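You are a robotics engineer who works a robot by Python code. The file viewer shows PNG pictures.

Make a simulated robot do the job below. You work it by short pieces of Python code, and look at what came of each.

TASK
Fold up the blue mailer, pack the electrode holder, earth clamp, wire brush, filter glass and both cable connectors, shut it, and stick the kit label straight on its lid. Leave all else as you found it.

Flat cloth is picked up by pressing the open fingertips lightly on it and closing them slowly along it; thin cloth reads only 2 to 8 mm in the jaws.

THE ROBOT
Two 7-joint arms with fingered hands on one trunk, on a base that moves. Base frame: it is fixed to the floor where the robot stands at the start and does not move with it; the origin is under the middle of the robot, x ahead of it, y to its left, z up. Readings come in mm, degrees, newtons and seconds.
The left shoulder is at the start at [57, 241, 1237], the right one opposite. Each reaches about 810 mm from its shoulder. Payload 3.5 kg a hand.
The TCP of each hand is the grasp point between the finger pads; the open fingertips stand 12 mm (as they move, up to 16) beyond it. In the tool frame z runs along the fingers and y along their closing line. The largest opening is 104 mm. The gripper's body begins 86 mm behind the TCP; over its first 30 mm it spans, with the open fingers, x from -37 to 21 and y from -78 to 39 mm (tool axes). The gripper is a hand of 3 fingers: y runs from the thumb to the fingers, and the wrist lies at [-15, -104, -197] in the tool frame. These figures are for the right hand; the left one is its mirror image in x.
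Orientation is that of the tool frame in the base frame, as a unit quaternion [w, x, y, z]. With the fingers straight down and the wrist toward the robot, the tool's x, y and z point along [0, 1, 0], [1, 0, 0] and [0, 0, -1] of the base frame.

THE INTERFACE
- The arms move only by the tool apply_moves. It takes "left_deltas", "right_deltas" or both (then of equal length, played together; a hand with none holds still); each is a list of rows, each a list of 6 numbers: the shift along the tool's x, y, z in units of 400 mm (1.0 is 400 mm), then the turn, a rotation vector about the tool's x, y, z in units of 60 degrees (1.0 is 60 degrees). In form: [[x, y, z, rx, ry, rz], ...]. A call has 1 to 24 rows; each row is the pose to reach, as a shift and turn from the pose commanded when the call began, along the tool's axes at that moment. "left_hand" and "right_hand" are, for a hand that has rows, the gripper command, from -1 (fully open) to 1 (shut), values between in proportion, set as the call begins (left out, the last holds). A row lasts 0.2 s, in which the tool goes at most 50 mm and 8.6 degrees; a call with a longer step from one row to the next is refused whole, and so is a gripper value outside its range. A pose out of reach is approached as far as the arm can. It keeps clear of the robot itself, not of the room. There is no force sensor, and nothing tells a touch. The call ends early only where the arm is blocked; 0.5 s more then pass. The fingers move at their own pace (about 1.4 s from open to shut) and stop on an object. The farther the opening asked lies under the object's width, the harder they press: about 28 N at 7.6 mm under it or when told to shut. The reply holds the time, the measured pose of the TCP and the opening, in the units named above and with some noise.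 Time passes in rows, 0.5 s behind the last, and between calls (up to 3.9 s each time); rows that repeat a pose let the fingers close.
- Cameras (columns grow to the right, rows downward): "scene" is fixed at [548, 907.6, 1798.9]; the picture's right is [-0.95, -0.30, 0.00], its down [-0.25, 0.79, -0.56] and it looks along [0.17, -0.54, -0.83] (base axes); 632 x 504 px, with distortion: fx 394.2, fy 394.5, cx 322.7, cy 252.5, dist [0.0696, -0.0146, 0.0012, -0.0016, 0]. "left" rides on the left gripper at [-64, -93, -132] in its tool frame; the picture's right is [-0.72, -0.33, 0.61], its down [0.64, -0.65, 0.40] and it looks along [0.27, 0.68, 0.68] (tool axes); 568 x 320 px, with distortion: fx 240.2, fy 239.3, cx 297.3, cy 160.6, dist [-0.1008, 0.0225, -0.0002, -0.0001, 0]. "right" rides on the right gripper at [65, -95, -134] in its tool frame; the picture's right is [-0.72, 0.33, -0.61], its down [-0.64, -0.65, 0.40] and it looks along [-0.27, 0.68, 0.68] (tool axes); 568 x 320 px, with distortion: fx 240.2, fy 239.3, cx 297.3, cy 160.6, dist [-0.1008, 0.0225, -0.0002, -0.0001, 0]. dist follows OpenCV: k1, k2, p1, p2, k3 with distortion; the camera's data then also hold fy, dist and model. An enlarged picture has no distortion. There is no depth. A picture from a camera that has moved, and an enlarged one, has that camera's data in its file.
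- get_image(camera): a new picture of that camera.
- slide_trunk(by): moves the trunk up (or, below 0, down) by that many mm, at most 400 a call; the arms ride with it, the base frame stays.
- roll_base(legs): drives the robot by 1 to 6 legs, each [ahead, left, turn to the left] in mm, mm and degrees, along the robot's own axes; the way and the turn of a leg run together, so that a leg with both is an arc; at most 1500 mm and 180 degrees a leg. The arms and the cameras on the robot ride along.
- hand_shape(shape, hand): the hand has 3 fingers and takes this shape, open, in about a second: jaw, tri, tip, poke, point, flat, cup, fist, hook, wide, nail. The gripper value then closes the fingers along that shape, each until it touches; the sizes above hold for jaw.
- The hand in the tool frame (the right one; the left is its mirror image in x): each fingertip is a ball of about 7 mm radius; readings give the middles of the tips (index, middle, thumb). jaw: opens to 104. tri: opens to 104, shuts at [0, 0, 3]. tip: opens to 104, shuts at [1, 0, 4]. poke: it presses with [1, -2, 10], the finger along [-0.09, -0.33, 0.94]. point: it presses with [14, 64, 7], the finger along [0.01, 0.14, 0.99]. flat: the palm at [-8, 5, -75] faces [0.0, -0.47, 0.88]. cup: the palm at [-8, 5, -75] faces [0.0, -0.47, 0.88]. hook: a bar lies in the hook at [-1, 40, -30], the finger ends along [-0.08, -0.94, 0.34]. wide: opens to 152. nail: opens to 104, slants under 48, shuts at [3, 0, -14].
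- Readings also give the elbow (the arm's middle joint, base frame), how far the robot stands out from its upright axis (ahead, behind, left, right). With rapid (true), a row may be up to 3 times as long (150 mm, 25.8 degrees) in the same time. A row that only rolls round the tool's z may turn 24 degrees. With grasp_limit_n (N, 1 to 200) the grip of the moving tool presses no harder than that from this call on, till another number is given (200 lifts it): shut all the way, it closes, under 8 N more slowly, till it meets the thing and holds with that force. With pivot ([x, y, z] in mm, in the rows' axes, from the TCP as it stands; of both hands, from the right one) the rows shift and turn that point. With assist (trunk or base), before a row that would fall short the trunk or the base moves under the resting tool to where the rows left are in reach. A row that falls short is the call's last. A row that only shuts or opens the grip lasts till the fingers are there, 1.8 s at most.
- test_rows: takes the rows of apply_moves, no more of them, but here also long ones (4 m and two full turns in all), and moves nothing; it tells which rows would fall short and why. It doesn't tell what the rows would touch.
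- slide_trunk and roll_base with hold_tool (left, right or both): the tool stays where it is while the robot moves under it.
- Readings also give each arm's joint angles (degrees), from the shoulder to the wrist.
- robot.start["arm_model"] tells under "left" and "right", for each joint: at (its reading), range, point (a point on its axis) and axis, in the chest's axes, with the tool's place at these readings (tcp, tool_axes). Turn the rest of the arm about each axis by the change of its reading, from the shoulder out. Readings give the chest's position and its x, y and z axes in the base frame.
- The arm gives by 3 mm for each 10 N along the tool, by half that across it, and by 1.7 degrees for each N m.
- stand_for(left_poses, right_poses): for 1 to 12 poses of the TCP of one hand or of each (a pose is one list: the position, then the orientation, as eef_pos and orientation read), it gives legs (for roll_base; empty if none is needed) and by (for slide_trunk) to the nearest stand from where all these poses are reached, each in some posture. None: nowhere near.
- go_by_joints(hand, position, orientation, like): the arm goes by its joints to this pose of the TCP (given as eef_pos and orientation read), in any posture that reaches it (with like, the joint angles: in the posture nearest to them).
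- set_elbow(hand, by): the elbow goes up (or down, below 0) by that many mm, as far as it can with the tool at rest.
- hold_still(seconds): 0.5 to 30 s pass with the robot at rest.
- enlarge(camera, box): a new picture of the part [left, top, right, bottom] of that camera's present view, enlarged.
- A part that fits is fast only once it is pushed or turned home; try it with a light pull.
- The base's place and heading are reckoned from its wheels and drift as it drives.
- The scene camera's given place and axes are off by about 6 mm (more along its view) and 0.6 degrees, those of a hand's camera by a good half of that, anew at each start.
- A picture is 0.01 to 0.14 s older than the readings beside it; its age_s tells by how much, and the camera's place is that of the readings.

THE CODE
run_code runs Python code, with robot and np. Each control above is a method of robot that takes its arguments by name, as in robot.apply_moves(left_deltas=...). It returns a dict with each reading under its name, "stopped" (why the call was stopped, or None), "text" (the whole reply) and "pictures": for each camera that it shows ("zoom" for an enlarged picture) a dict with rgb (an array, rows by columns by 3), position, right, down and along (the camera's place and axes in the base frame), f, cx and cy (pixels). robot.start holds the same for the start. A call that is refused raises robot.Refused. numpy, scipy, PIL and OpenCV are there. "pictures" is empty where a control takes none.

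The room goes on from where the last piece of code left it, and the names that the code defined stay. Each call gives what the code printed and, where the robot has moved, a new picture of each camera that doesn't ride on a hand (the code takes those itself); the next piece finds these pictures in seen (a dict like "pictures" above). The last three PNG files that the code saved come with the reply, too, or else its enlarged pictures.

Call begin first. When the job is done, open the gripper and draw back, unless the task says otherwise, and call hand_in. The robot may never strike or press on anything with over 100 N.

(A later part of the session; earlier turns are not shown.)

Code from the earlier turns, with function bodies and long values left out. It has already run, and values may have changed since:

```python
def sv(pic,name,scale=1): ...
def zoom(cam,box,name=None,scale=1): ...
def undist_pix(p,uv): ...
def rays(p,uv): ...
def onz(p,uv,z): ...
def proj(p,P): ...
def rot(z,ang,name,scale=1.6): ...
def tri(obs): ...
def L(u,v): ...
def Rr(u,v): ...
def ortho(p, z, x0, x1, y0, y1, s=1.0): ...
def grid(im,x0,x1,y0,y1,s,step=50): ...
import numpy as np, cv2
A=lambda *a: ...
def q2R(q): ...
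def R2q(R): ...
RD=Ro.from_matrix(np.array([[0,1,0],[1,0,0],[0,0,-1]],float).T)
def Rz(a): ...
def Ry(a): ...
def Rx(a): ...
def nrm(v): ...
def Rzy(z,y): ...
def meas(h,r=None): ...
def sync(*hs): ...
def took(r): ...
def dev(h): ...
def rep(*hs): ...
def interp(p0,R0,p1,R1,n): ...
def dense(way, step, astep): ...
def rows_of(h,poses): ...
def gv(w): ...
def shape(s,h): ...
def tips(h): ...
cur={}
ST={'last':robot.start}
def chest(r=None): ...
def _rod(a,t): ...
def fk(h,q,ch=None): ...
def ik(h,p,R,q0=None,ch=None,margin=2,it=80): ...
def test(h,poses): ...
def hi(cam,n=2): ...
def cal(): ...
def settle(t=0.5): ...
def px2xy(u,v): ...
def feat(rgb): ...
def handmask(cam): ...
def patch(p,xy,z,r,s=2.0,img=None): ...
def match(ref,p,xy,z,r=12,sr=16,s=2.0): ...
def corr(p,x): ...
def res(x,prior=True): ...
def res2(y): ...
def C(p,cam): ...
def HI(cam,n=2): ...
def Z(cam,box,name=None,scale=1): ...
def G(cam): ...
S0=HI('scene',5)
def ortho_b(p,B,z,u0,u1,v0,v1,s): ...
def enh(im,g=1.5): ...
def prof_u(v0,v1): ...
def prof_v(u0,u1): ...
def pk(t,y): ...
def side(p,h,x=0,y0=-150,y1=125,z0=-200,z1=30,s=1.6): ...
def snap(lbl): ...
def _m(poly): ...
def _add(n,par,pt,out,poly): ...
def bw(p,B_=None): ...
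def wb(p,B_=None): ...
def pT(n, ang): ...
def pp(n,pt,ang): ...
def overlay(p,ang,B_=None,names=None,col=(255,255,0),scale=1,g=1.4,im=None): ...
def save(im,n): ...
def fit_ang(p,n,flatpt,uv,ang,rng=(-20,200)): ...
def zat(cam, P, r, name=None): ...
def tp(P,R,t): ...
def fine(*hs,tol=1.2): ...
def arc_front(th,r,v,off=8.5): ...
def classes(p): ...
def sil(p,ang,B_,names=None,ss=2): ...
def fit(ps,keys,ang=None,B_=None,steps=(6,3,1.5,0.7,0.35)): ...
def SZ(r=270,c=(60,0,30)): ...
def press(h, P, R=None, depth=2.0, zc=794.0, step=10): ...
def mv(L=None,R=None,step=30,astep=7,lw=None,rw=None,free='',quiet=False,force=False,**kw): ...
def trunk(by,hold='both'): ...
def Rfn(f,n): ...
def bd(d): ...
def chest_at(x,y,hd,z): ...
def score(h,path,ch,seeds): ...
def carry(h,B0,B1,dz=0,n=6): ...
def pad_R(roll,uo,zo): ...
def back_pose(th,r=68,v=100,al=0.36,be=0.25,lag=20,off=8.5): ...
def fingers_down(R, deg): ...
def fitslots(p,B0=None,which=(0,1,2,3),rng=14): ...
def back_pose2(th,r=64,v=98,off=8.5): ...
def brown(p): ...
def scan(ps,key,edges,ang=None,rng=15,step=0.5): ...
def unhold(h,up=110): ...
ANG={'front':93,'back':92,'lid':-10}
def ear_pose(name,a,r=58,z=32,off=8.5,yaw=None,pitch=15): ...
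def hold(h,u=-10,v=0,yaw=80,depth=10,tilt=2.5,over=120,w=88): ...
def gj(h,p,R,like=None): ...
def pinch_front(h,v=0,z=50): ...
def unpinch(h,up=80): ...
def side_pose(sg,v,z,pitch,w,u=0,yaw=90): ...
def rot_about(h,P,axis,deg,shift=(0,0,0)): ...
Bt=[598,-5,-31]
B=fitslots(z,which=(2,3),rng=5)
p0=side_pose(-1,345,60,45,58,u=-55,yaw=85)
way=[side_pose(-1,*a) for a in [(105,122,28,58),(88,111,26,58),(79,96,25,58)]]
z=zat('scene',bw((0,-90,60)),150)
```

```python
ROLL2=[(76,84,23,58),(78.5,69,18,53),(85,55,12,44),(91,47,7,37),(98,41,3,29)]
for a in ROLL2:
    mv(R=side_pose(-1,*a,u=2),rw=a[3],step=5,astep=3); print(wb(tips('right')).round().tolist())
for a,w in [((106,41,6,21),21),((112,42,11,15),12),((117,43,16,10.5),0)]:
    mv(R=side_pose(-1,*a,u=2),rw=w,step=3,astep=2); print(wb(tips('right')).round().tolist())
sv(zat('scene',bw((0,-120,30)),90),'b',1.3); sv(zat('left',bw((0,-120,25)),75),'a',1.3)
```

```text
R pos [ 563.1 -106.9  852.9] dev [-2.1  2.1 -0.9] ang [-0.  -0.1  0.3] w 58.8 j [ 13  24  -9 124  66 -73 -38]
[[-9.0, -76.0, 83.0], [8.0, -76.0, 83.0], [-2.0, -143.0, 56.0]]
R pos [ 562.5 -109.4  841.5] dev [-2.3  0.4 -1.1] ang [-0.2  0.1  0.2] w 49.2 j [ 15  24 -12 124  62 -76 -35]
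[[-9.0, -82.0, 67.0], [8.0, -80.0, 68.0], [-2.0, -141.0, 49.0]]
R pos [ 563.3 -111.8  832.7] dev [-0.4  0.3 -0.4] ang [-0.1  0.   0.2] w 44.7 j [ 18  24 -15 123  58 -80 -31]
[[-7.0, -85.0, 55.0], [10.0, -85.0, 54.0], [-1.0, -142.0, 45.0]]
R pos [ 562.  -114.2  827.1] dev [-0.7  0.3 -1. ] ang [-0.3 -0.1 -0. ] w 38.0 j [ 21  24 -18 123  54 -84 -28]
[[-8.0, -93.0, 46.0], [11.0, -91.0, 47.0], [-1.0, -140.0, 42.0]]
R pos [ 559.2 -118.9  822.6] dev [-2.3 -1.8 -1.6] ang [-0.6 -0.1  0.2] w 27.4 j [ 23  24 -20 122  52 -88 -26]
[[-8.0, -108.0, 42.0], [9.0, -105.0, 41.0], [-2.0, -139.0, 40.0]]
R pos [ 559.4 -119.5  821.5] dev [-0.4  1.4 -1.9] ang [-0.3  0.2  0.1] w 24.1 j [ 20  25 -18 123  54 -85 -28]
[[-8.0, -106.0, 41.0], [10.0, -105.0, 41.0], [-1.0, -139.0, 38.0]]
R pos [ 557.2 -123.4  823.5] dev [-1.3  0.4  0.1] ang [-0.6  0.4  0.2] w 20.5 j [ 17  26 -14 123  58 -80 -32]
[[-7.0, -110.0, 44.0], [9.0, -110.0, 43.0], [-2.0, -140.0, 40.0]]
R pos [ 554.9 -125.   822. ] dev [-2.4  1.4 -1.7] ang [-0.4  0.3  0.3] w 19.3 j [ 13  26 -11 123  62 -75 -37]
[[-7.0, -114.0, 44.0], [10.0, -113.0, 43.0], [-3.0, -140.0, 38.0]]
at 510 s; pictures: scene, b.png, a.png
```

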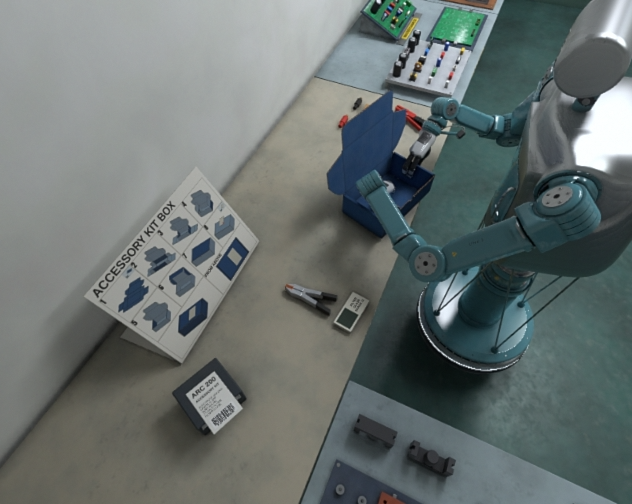

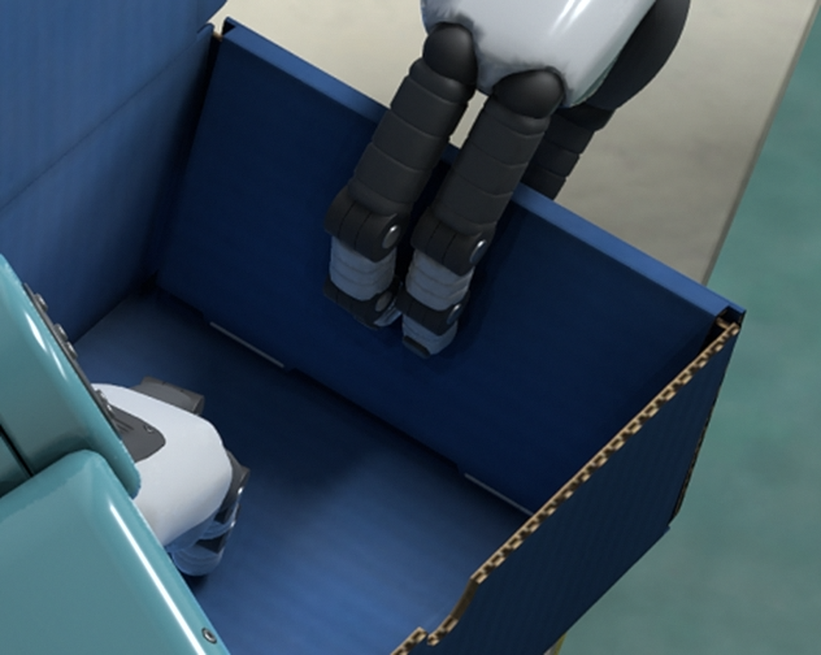

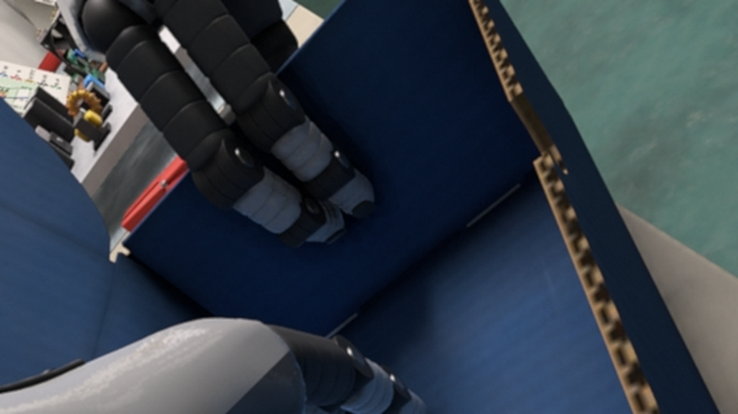

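```python
Pth=bw((0,-137,40))
mv(R=rot_about('right',Pth,bd([1,0,0]),-9,[0,0,1]),step=3,astep=2); print(wb(tips('right')).round().tolist())
mv(R=rot_about('right',Pth,bd([1,0,0]),7,bd([0,1,2])),step=3,astep=2); print(wb(tips('right')).round().tolist()); rep('left')
sv(zat('scene',bw((0,-120,30)),90),'b',1.3); save(overlay(HI('right'),{**ANG,'sr':90,'pr':90,'ir':90}),'c')
```

```text
R pos [ 555.3 -125.   822. ] dev [-2.2  1.  -1.6] ang [-0.3  0.1  0.4] w 17.2 j [ 19  26 -16 123  56 -83 -29]
[[-7.0, -117.0, 42.0], [9.0, -116.0, 42.0], [-3.0, -141.0, 40.0]]
R pos [ 555.5 -126.7  822.6] dev [-2.2 -1.2 -3.8] ang [-0.5  0.4  0.2] w 13.0 j [ 14  26 -12 123  61 -78 -35]
[[-10.0, -121.0, 44.0], [9.0, -122.0, 44.0], [-2.0, -140.0, 39.0]]
L pos [620.2  28.2 786.2] dev [ 0.5 -1.8 10.2] ang [-2.5 -0.1  0. ] w 128.1 j [ 55  19 -53  84  75 -77 -54]
at 514 s; pictures: scene, b.png, c.png
```

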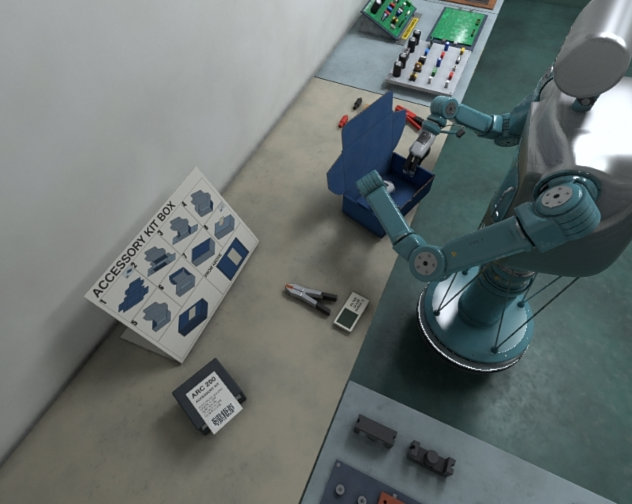

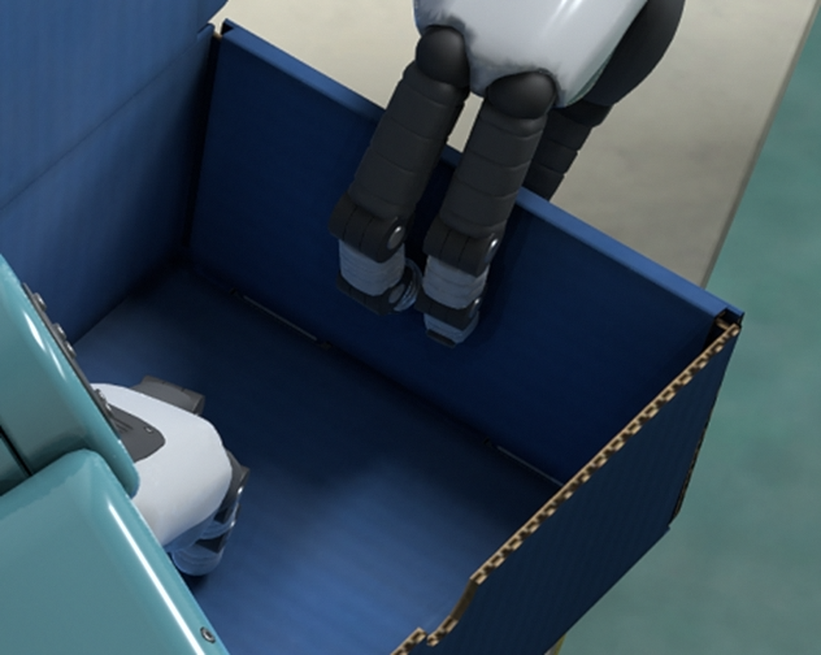

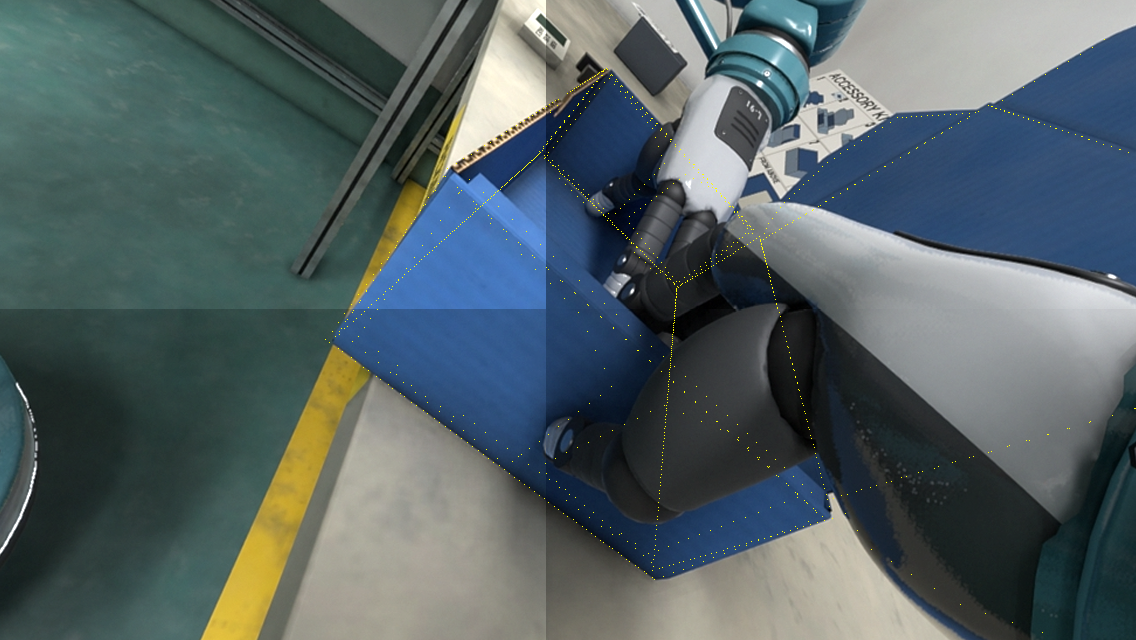

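```python
mv(R=rot_about('right',Pth,bd([1,0,0]),-12,[0,0,-6]),step=3,astep=2); print(wb(tips('right')).round().tolist())
mv(rw=36); sync('right')
ANG.update(sr=90,pr=90,ir=90)
sv(zat('scene',bw((0,-120,30)),90),'a',1.2)
unhold('left',125); shape('jaw','left')
mv(L=(bw((0,130,125)),Rz(B[2]-90)*RD),lw=36,quiet=True,free='l'); mv(L=(bw((0,130,50)),None),step=15,quiet=True); fine('left')
mv(lw=4,rw=4,grasp_limit_n=10)
Bt=[645,0,0]
mv(L=carry('left',B,Bt,dz=1.5,n=8),R=carry('right',B,Bt,dz=1.5,n=8),step=8,astep=2.5)
mv(lw=36,rw=36,quiet=True,grasp_limit_n=200); sync()
mv(L=(cur['left'][0]+A(0,0,85),None),R=(cur['right'][0]+A(0,0,85),None),step=15,free='lr',quiet=True)
mv(L=(A(540,330,960),Rz(-50)*RD),R=(A(620,-330,960),Rz(40)*RD),free='lr')
z=zat('scene',bw((0,0,80),Bt),240); B=list(Bt); ANG.update(front=88,back=86,lid=-3)
_,B=fit([z],['x','y','yaw']); print(B)
save(overlay(z,ANG,scale=1.3),'b')
```

```text
R pos [ 556.2 -125.4  820.9] dev [-2.  -0.9  2.2] ang [ 0.  -0.3  0.2] w 12.8 j [ 22  25 -19 123  52 -88 -26]
[[-9.0, -120.0, 38.0], [9.0, -121.0, 41.0], [-3.0, -140.0, 39.0]]
R pos [ 556.2 -123.3  816.1] dev [-2.   1.2 -2.6] ang [-0.1  0.2  0.2] w 34.3 j [ 22  25 -20 122  52 -87 -26]
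L pos [663.  109.9 829.6] dev [-1.4 -0.9 -0.4] ang [ 0.1 -0.1  0.1] w 7.3 j [ 64  21 -48  69  86 -93 -78]
R pos [ 555.2 -124.9  815.2] dev [-1.  -1.6 -0.9] ang [0.  0.1 0. ] w 7.2 j [ 22  25 -20 122  52 -87 -26]
L pos [645.6 126.7 833.1] dev [ 0.6 -3.3  1.6] ang [ 0.4  0.  -0.2] w 7.5 j [ 55  32 -44  90  81 -81 -51]
R pos [ 643.8 -127.8  817.1] dev [ 1.6  0.  -0.5] ang [0.1 0.2 0.2] w 6.9 j [ 45  21 -26  88  68 -92 -58]
L pos [539.6 331.9 957.9] dev [-0.4  1.9 -2.1] ang [-0.  -0.3 -0. ] w 35.0 j [ 25 104 -24 126 114 -41 -28]
R pos [ 621.6 -327.8  959.5] dev [ 1.6  2.2 -0.5] ang [-0.1  0.2 -0.1] w 35.1 j [ 36  47   2 114  71 -97 -14]
[646.5, 0.0, 0.0]
at 538 s; pictures: scene, a.png, b.png
```

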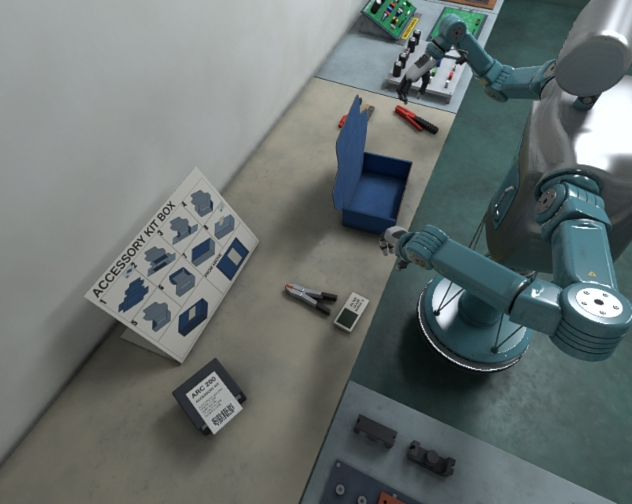

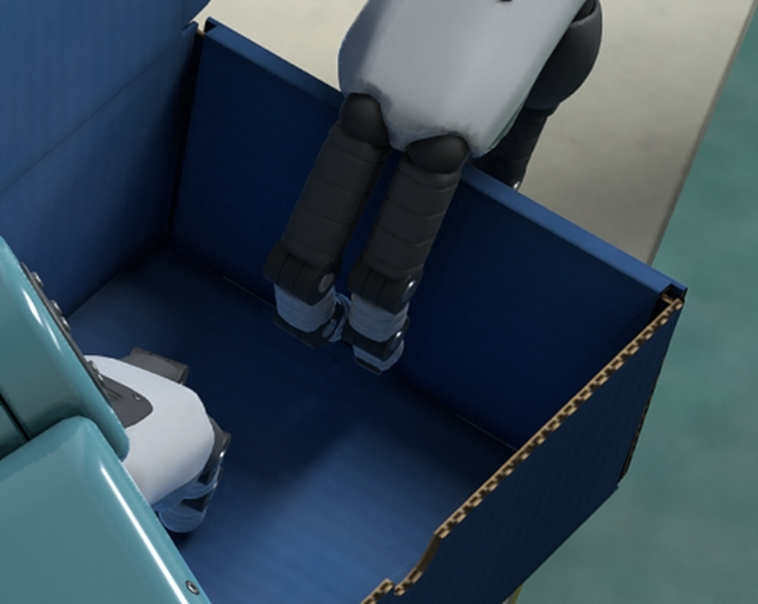

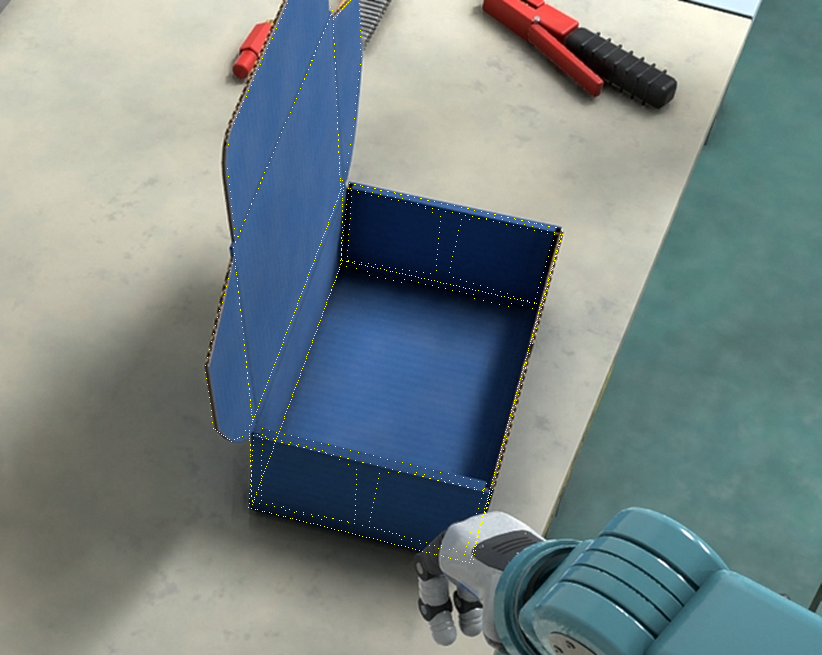

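```python
B=[646,0,0]
a=(480,920,-570,-260,2.4)
im=ortho(S0,798,*a); save(grid(enh(im,1.4),*a,step=20),'a')
a=(560,860,330,500,2.8)
im=ortho(S0,798,*a); save(grid(enh(im,1.4),*a,step=20),'b')
mv(R=(A(640,-480,930),Rz(10)*RD),rw=104,free='r')
pr=HI('right',3); sv(pr,'c',0.75)
```

```text
R pos [ 638.5 -482.2  933.1] dev [-1.5 -2.2  3.1] ang [-0.4 -0.3 -0.2] w 94.8 j [ 26  52  16 101  60 -88 -10]
at 543 s; pictures: scene, a.png, b.png, c.png
```

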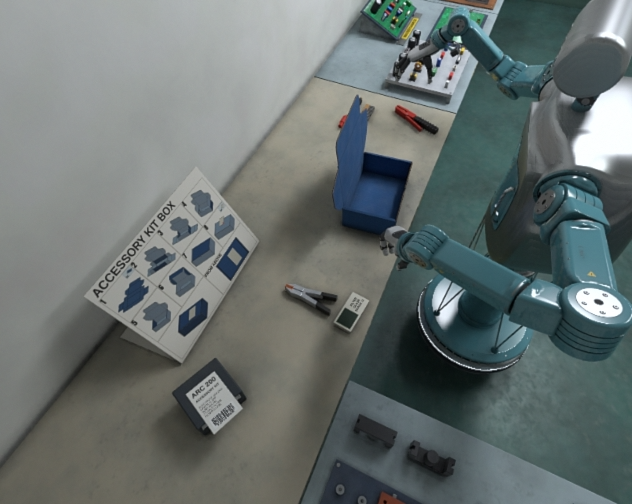

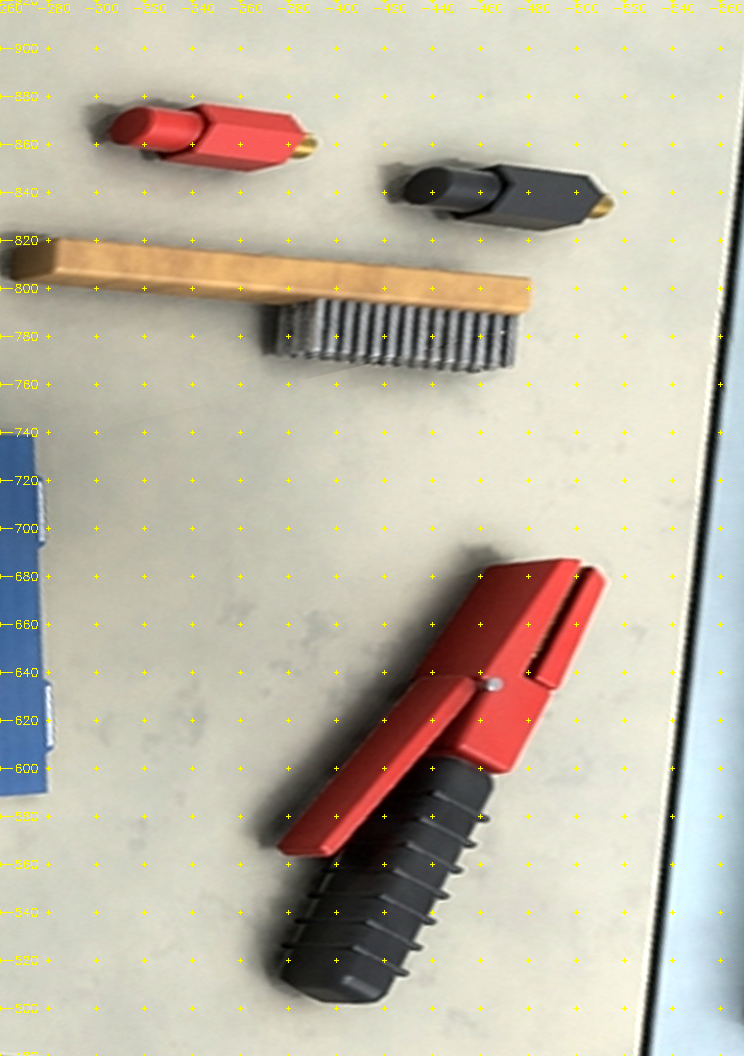

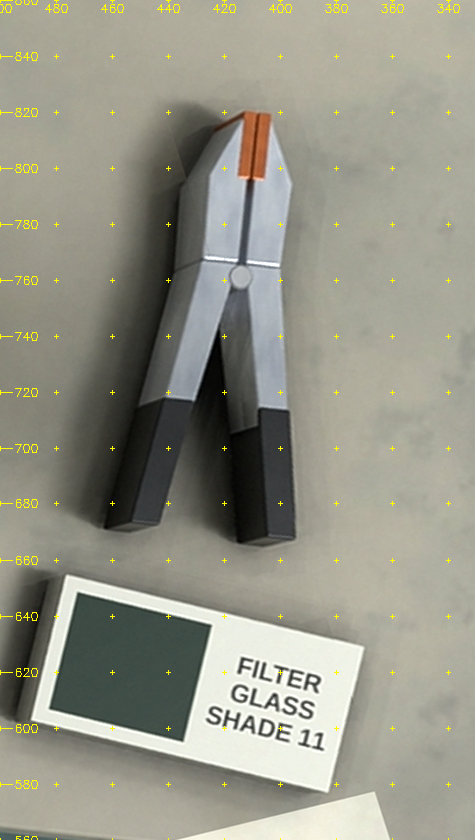

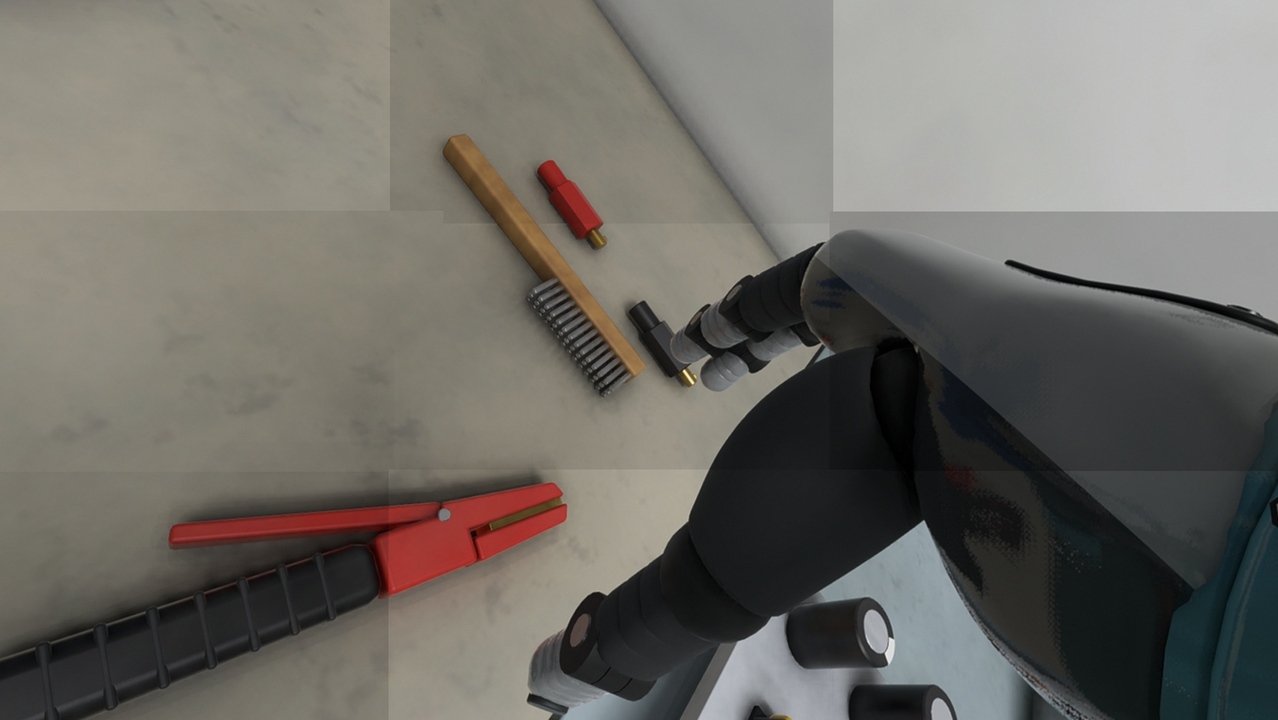

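```python
def s0(u,v,a=(480,920,-570,-260,2.4),z=798): return proj(S0,[a[1]-v/a[4],a[3]-u/a[4],z])[0]
print('pin',tri([(S0,s0(493,684)),(pr,A(444,514)/.75)]))
print('lever end',tri([(S0,s0(327,850)),(pr,A(172,537)/.75)]))
print('brush end',tri([(S0,s0(530,311)),(pr,A(634,376)/.75)]), tri([(S0,s0(57,275)),(pr,A(450,141)/.75)]))
print('red tip',tri([(S0,s0(312,146)),(pr,A(600,243)/.75)]),'blk tip',tri([(S0,s0(607,205)),(pr,A(690,381)/.75)]))
mv(R=(A(560,-500,930),Rz(15)*RD),free='r')
pr2=HI('right',3)
a=(480,920,-570,-260,1.9)
save(np.hstack([grid(enh(ortho(pr,792,*a),1.4),*a,step=20),grid(enh(ortho(pr2,802,*a),1.4),*a,step=20)]),'a')
```

```text
pin (array([ 634.6, -456.3,  804.7]), [0.2, 0.2])
lever end (array([ 565.4, -394.2,  799.5]), [0.5, 0.5])
brush end (array([ 790.3, -480.8,  797.7]), [0.3, 0.3]) (array([ 805.9, -285.2,  797. ]), [0.2, 0.2])
red tip (array([ 859.5, -393.6,  794.2]), [1.0, 1.0]) blk tip (array([ 834.8, -516.6,  794.3]), [1.1, 1.1])
R pos [ 560.3 -497.1  928.2] dev [ 0.3  2.9 -1.8] ang [ 0.4 -0.  -0. ] w 94.8 j [  8  49  37 109  67 -94 -19]
at 549 s; pictures: scene, a.png
```

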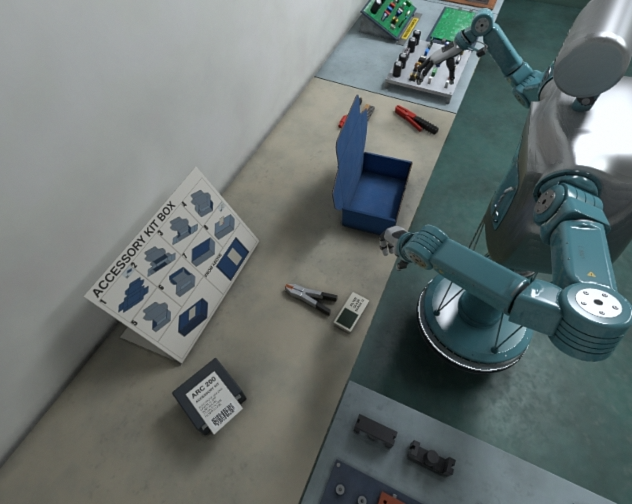

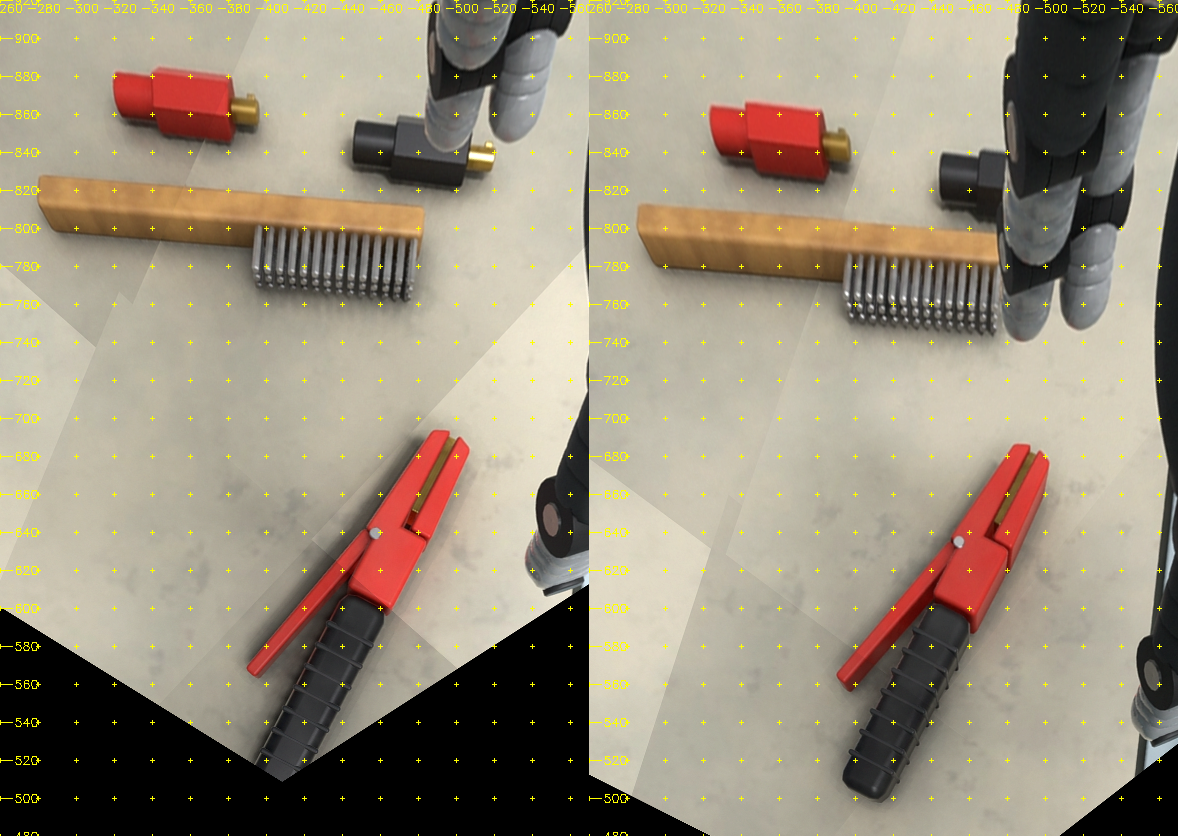

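```python
K={'left':'L','right':'R'}
def go(h,way,**kw): return mv(**{K[h]:way},**kw)
def grip(h,w,**kw): return mv(**{K[h].lower()+'w':w},**kw)
def reach_down(h,P,R,w,over=70):
    P=np.array(P,float)
    mv(**{K[h]:(P+A(0,0,over),R),K[h].lower()+'w':w},quiet=True); sync(h)
    go(h,(P+A(0,0,22),R),step=15,quiet=True); sync(h)
    go(h,(P,R),step=8)
Rb=Rz(-4.6)*RD
reach_down('right',(805.3,-378,794),Rb,36)
print(tips('right')); sv(zat('right',(805,-390,790),110),'a',1.5)
grip('right',0,grasp_limit_n=25); print(tips('right'))
go('right',(cur['right'][0]+A(0,0,50),None),step=10)
sv(zat('right',(805,-390,830),130),'b',1.5)
```

```text
R pos [ 804.1 -378.1  794.8] dev [-1.2 -0.1  0.8] ang [ 0.5 -0.2 -0. ] w 36.8 j [ 50  27 -13  65  27 -65   5]
[[ 829.8 -374.3  791.1]
 [ 829.1 -391.   790.4]
 [ 778.2 -376.5  791.5]]
R pos [ 804.3 -378.   795.3] dev [-1.   0.   1.3] ang [ 0.5 -0.2 -0. ] w 11.8 j [ 50  27 -13  66  27 -65   5]
[[ 816.8 -373.5  791.4]
 [ 815.1 -389.8  791. ]
 [ 789.9 -377.6  791.6]]
R pos [ 807.6 -381.2  844.6] dev [ 2.3 -3.2  0.6] ang [ 0.5 -0.2 -0. ] w 9.0 j [ 53  28 -13  70  28 -72   6]
at 559 s; pictures: scene, a.png, b.png
```

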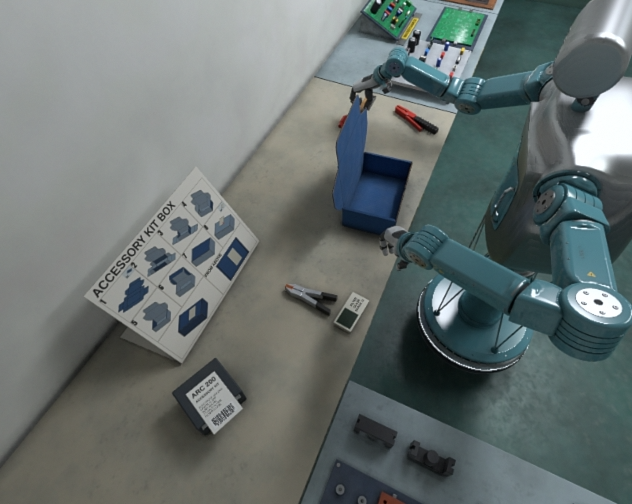

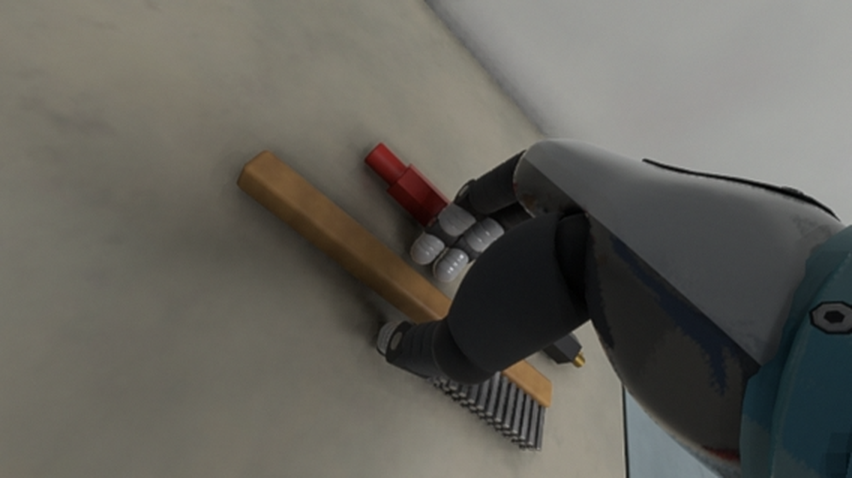

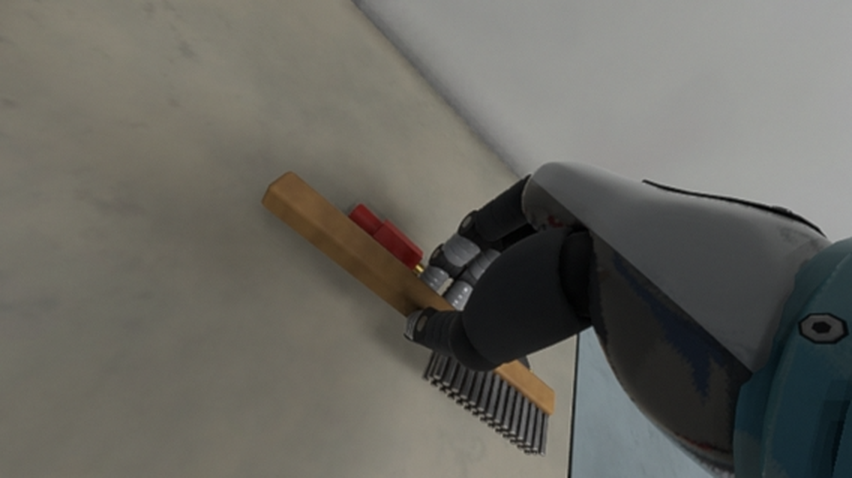

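```python
mv(R=[(A(790,-378,915),None),(A(660,-340,915),RD),(bw((25,4,130)),RD)],step=25,free='r')
save(overlay(HI('right'),ANG),'a')
mv(R=(bw((38,4,45)),RD),step=12,free='r')
z=zat('scene',bw((0,0,30)),150); save(overlay(z,ANG,scale=1.2),'b')
```

```text
R pos [672.1  -0.8 913.3] dev [ 1.1 -4.8  3.3] ang [ 0.6 -0.2  0.2] w 8.9 j [  62    6  -55  102   17 -105   59]
R pos [680.6   4.8 822.6] dev [-3.4  0.8 -2.4] ang [-0.2 -0.1  0.2] w 8.9 j [ 58   8 -64  94  13 -92  63]
at 566 s; pictures: scene, a.png, b.png
```

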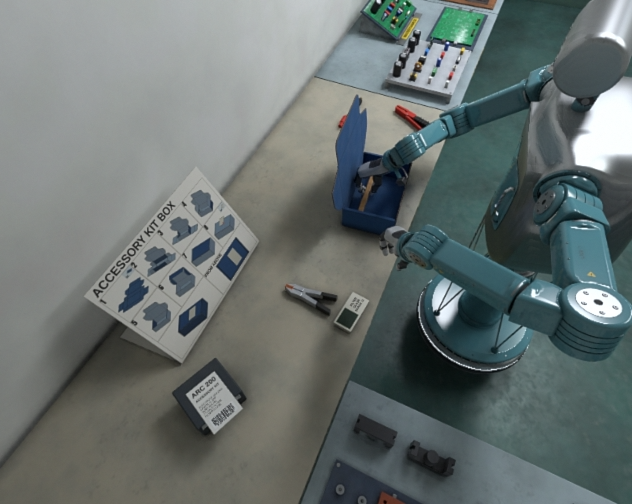

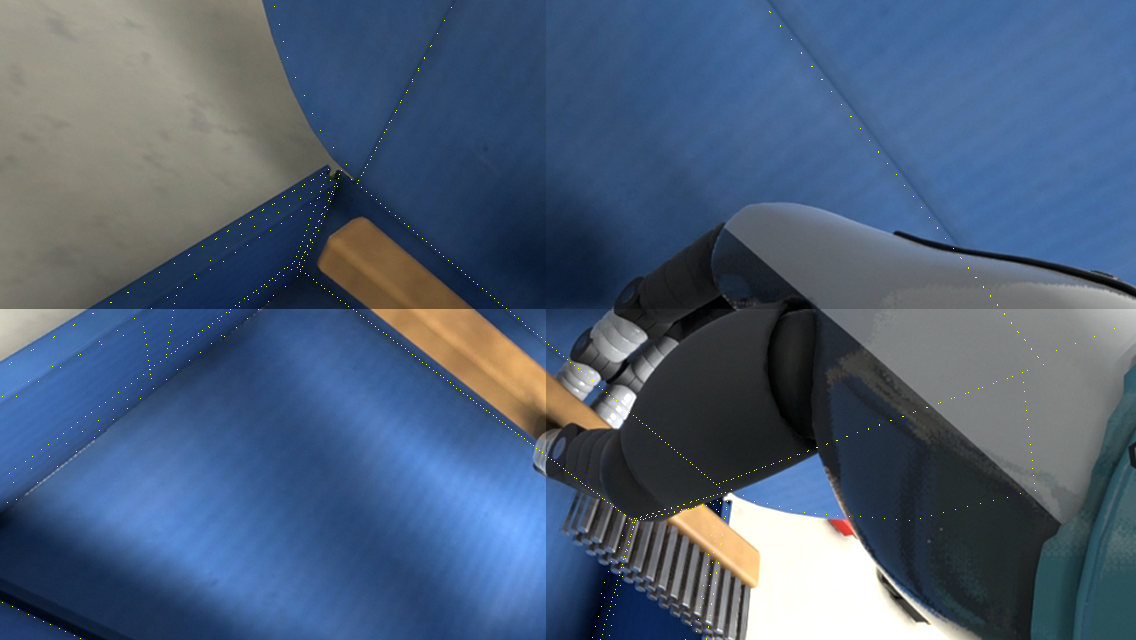

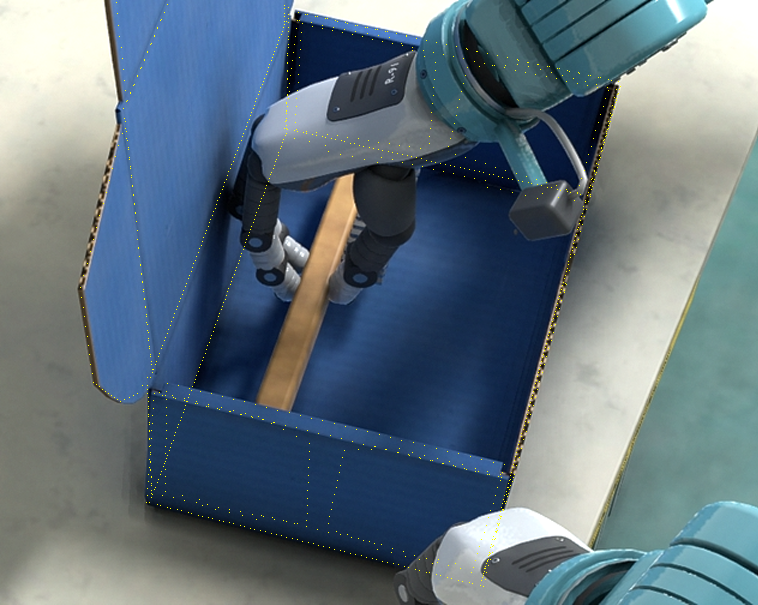

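```python
mv(R=(bw((39,4,19)),RD),step=7); grip('right',26); sync('right')
mv(R=[(bw((36,4,50)),RD),(bw((15,0,130)),RD)],step=20,quiet=True)
ax=nrm([181,-89,0]); lat=A(-ax[1],ax[0],0)
Pg=A(503,-404,795)+ax*108+lat*5; Rh=Rz(np.degrees(np.arctan2(lat[1],lat[0])))*RD; print(Pg)
mv(R=[(A(640,-300,920),Rz(40)*RD)],quiet=True,free='r')
reach_down('right',Pg,Rh,66,over=90); print(tips('right'))
sv(zat('scene',Pg,110),'a',1.2)
grip('right',0,grasp_limit_n=200); print(tips('right'))
go('right',(cur['right'][0]+A(0,0,40),None),step=8)
sv(zat('scene',Pg+A(0,0,30),110),'b',1.2); sv(HI('right'),'c',0.8)
```

```text
R pos [686.7   5.2 798.6] dev [ 1.7  1.2 -0.4] ang [ 0.1  0.1 -0.2] w 9.1 j [ 56   7 -64  90  12 -88  63]
R pos [687.2   5.1 798.9] dev [ 2.2  1.1 -0.1] ang [ 0.1 -0.1 -0.2] w 27.4 j [ 56   7 -64  90  12 -88  63]
[ 602.1 -447.2  795. ]
R pos [ 601.4 -446.8  794.7] dev [-0.7  0.4 -0.3] ang [0.1 0.1 0.1] w 66.9 j [ 42  72 -46  78 115 -63 -77]
[[ 613.5 -408.2  790.6]
 [ 629.2 -415.3  791.5]
 [ 584.3 -483.2  791. ]]
R pos [ 601.6 -446.6  794.7] dev [-0.5  0.6 -0.3] ang [0.  0.1 0.1] w 29.8 j [ 42  72 -46  78 115 -63 -77]
[[ 608.6 -422.   790.8]
 [ 621.1 -431.9  790.7]
 [ 590.8 -469.1  791.2]]
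R pos [ 603.  -447.5  834. ] dev [ 0.9 -0.3 -1. ] ang [-0.   0.   0.1] w 29.2 j [ 45  76 -44  82 115 -66 -73]
at 581 s; pictures: scene, a.png, b.png, c.png
```

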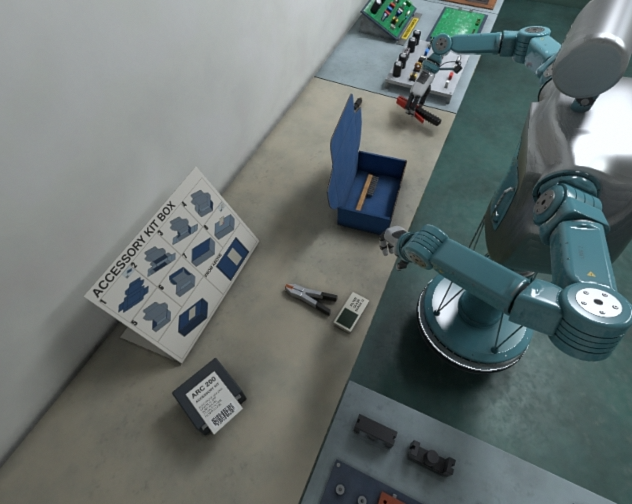

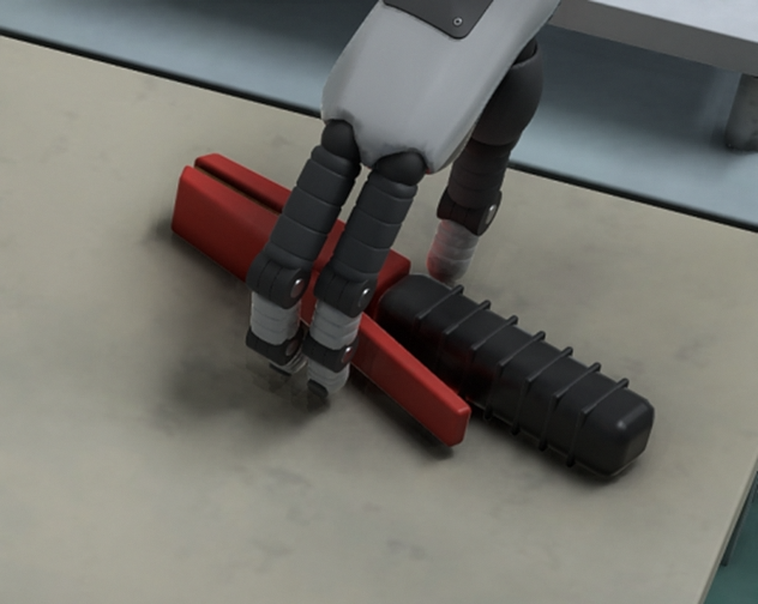

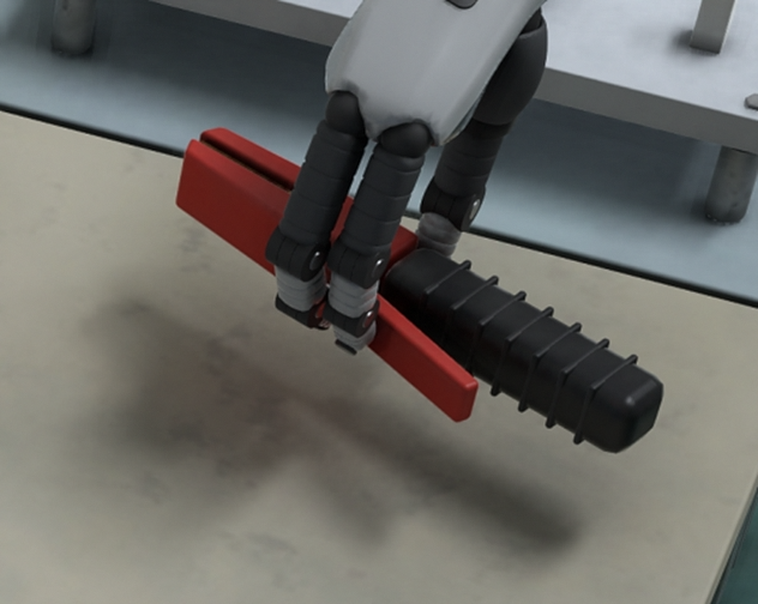

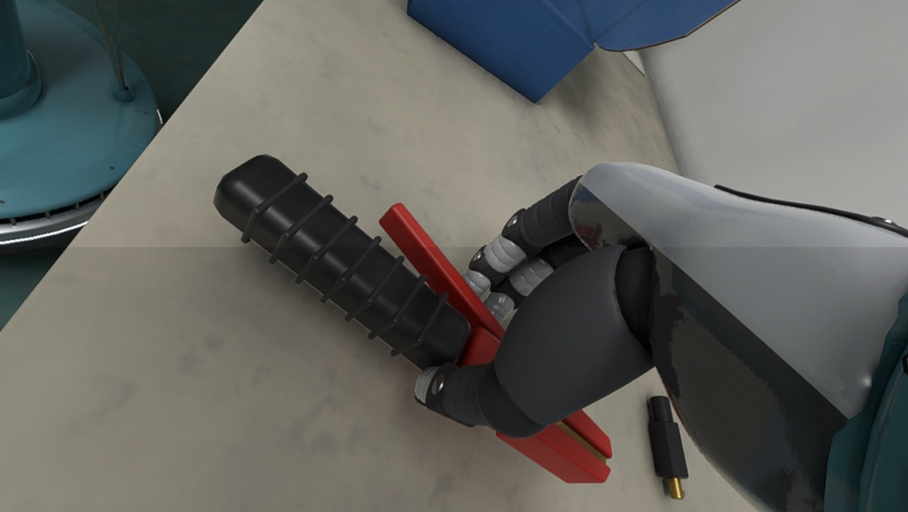

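```python
z=zat('scene',bw((10,0,80)),220); a_,B=fit([z],['x','y','yaw','lid']); print(a_,B); ANG['lid']=a_['lid']
save(overlay(z,ANG,scale=1.2),'a')
pr=HI('right',3); a=(480,720,-540,-350,2.5)
save(grid(enh(ortho(pr,meas('right')[0][2]+2,*a),1.4),*a,step=20),'b')
```

```text
{'front': 88.0, 'back': 86.0, 'lid': -3.0, 'fl': 92.0, 'bl': 89.5, 'fr': 85.5, 'br': 88.5, 'sl': 90.0, 'pl': 90.0, 'il': 90.0, 'sr': 90.0, 'pr': 90.0, 'ir': 90.0} [663.2, 0.35, 0.9]
at 581 s; pictures: a.png, b.png
```

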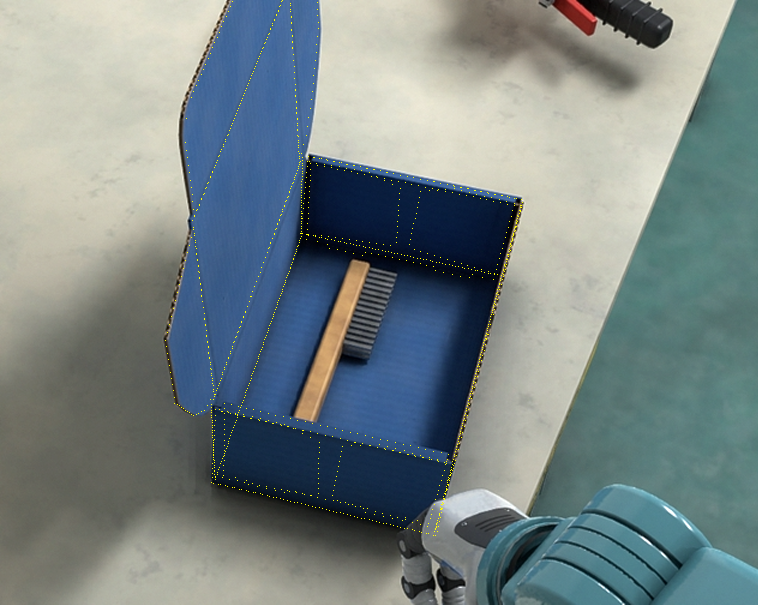

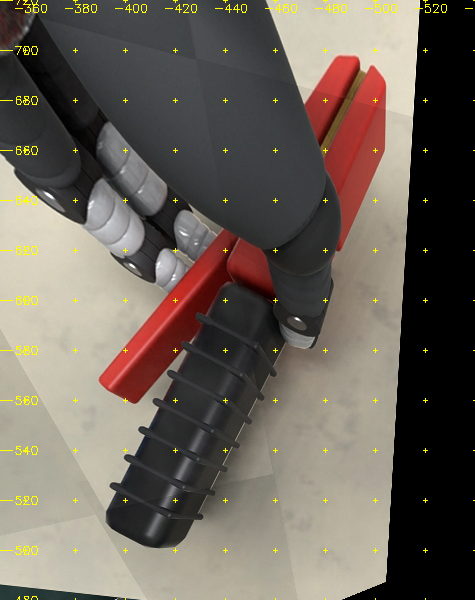

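```python
print(wb(onz(z,np.array([(368,357),(397,273),(360,262),(308,420)])/1.2,800)))
RL=Rz(B[2]-80)*RD
mv(L=(bw((-32,-22,130)),RL),lw=0,quiet=True,free='l'); mv(L=(bw((-32,-22,40)),RL),step=15,quiet=True,free='l'); mv(L=(bw((-32,-22,19)),RL),step=8)
print(wb(tips('left')))
mv(L=(bw((18,-22,19)),RL),step=6); print(wb(tips('left')))
mv(L=[(bw((5,-22,25)),RL),(bw((-10,0,130)),RL),(A(560,330,930),Rz(-50)*RD)],quiet=True,free='l')
z=zat('scene',bw((10,0,80)),220); a_,B=fit([z],['x','y','yaw']); print(B)
save(overlay(z,ANG,scale=1.2),'a')
```

```text
[[ -1.3  -1.3  20. ]
 [ -3.6 -93.6  20. ]
 [ 26.7 -96.9  20. ]
 [ 27.2  71.9  20. ]]
L pos [629.7 -23.7 800.2] dev [-1.8 -1.6  1.2] ang [-0.   0.1  0.1] w 0.0 j [ 56  16 -57  89  61 -69 -24]
[[-38.4 -27.4  16.2]
 [-24.5 -24.   17.4]
 [-33.4 -22.7  17.8]]
L pos [679.3 -22.  799. ] dev [-2.2 -0.6  0. ] ang [-0.1  0.2  0. ] w 0.0 j [ 61  11 -55  74  66 -68 -34]
[[ 11.2 -26.4  15. ]
 [ 25.2 -23.1  16.2]
 [ 16.2 -21.8  16.6]]
[663.2, -1.15, 0.9]
at 593 s; pictures: scene, a.png
```

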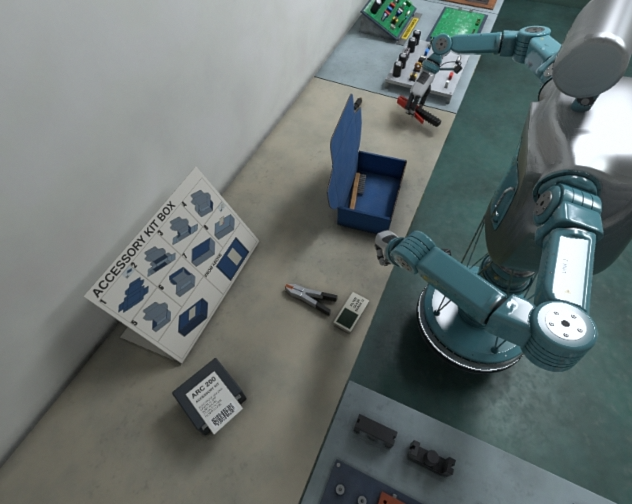

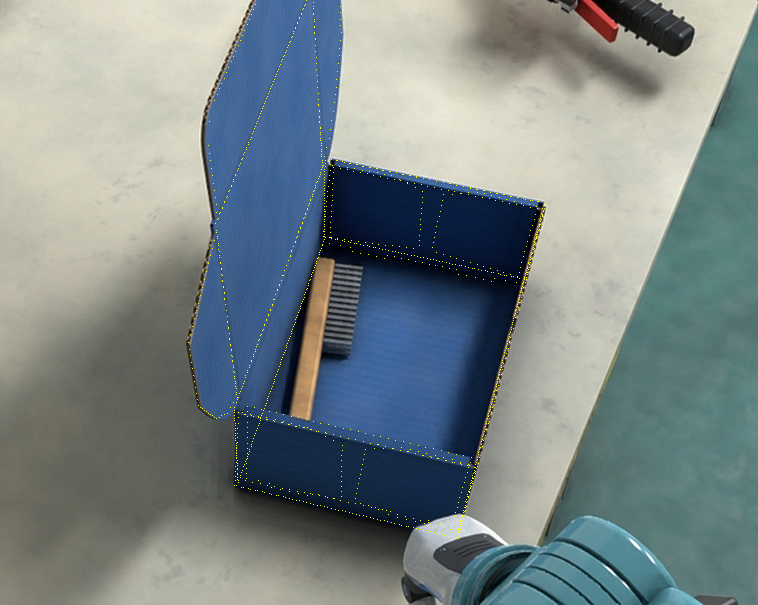

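```python
RP=Rz(B[2]+0.2)*RD
mv(R=[(A(603,-440,915),None),(A(640,-300,915),Rz(25)*RD),(bw((-10,-6,130)),RP)],step=22,astep=6,free='r')
mv(R=(bw((-8,-6,50)),RP),step=12,free='r')
z=zat('scene',bw((0,0,30)),150); save(overlay(z,ANG,scale=1.2),'a')
mv(R=(bw((-8,-6,22)),RP),step=7); mv(R=(bw((3,-6,19)),RP),step=4)
grip('right',44); sync('right')
mv(R=[(bw((2,-6,55)),RP),(bw((-5,-10,130)),RP),(A(680,-340,915),RD)],step=20,quiet=True,free='r')
z=zat('scene',bw((10,0,80)),200); a_,B=fit([z],['x','y','yaw']); print(B)
save(overlay(z,ANG,scale=1.2),'b')
```

```text
R pos [653.3  -7.8 909.8] dev [ 0.  -0.5 -0.2] ang [-0.2  0.3  0.4] w 28.2 j [  70   12  -66  107   27 -103   69]
R pos [654.7  -5.4 830.4] dev [-0.6  1.9  0.4] ang [ 0.1 -0.2 -0.3] w 28.1 j [ 63  14 -72 102  20 -94  72]
R pos [656.6  -7.9 801.6] dev [ 1.3 -0.6 -0.4] ang [ 0.1 -0.2 -0.3] w 28.1 j [ 60  14 -73  99  17 -89  72]
R pos [666.2  -6.4 799.4] dev [-0.1  0.7  0.4] ang [ 0.1 -0.1 -0.1] w 28.1 j [ 61  14 -73  97  18 -88  71]
R pos [665.8  -6.7 798.9] dev [-0.5  0.4 -0.1] ang [-0.1  0.1 -0.2] w 47.0 j [ 61  13 -73  97  18 -88  71]
[669.2, 0.35, 1.35]
at 610 s; pictures: scene, a.png, b.png
```

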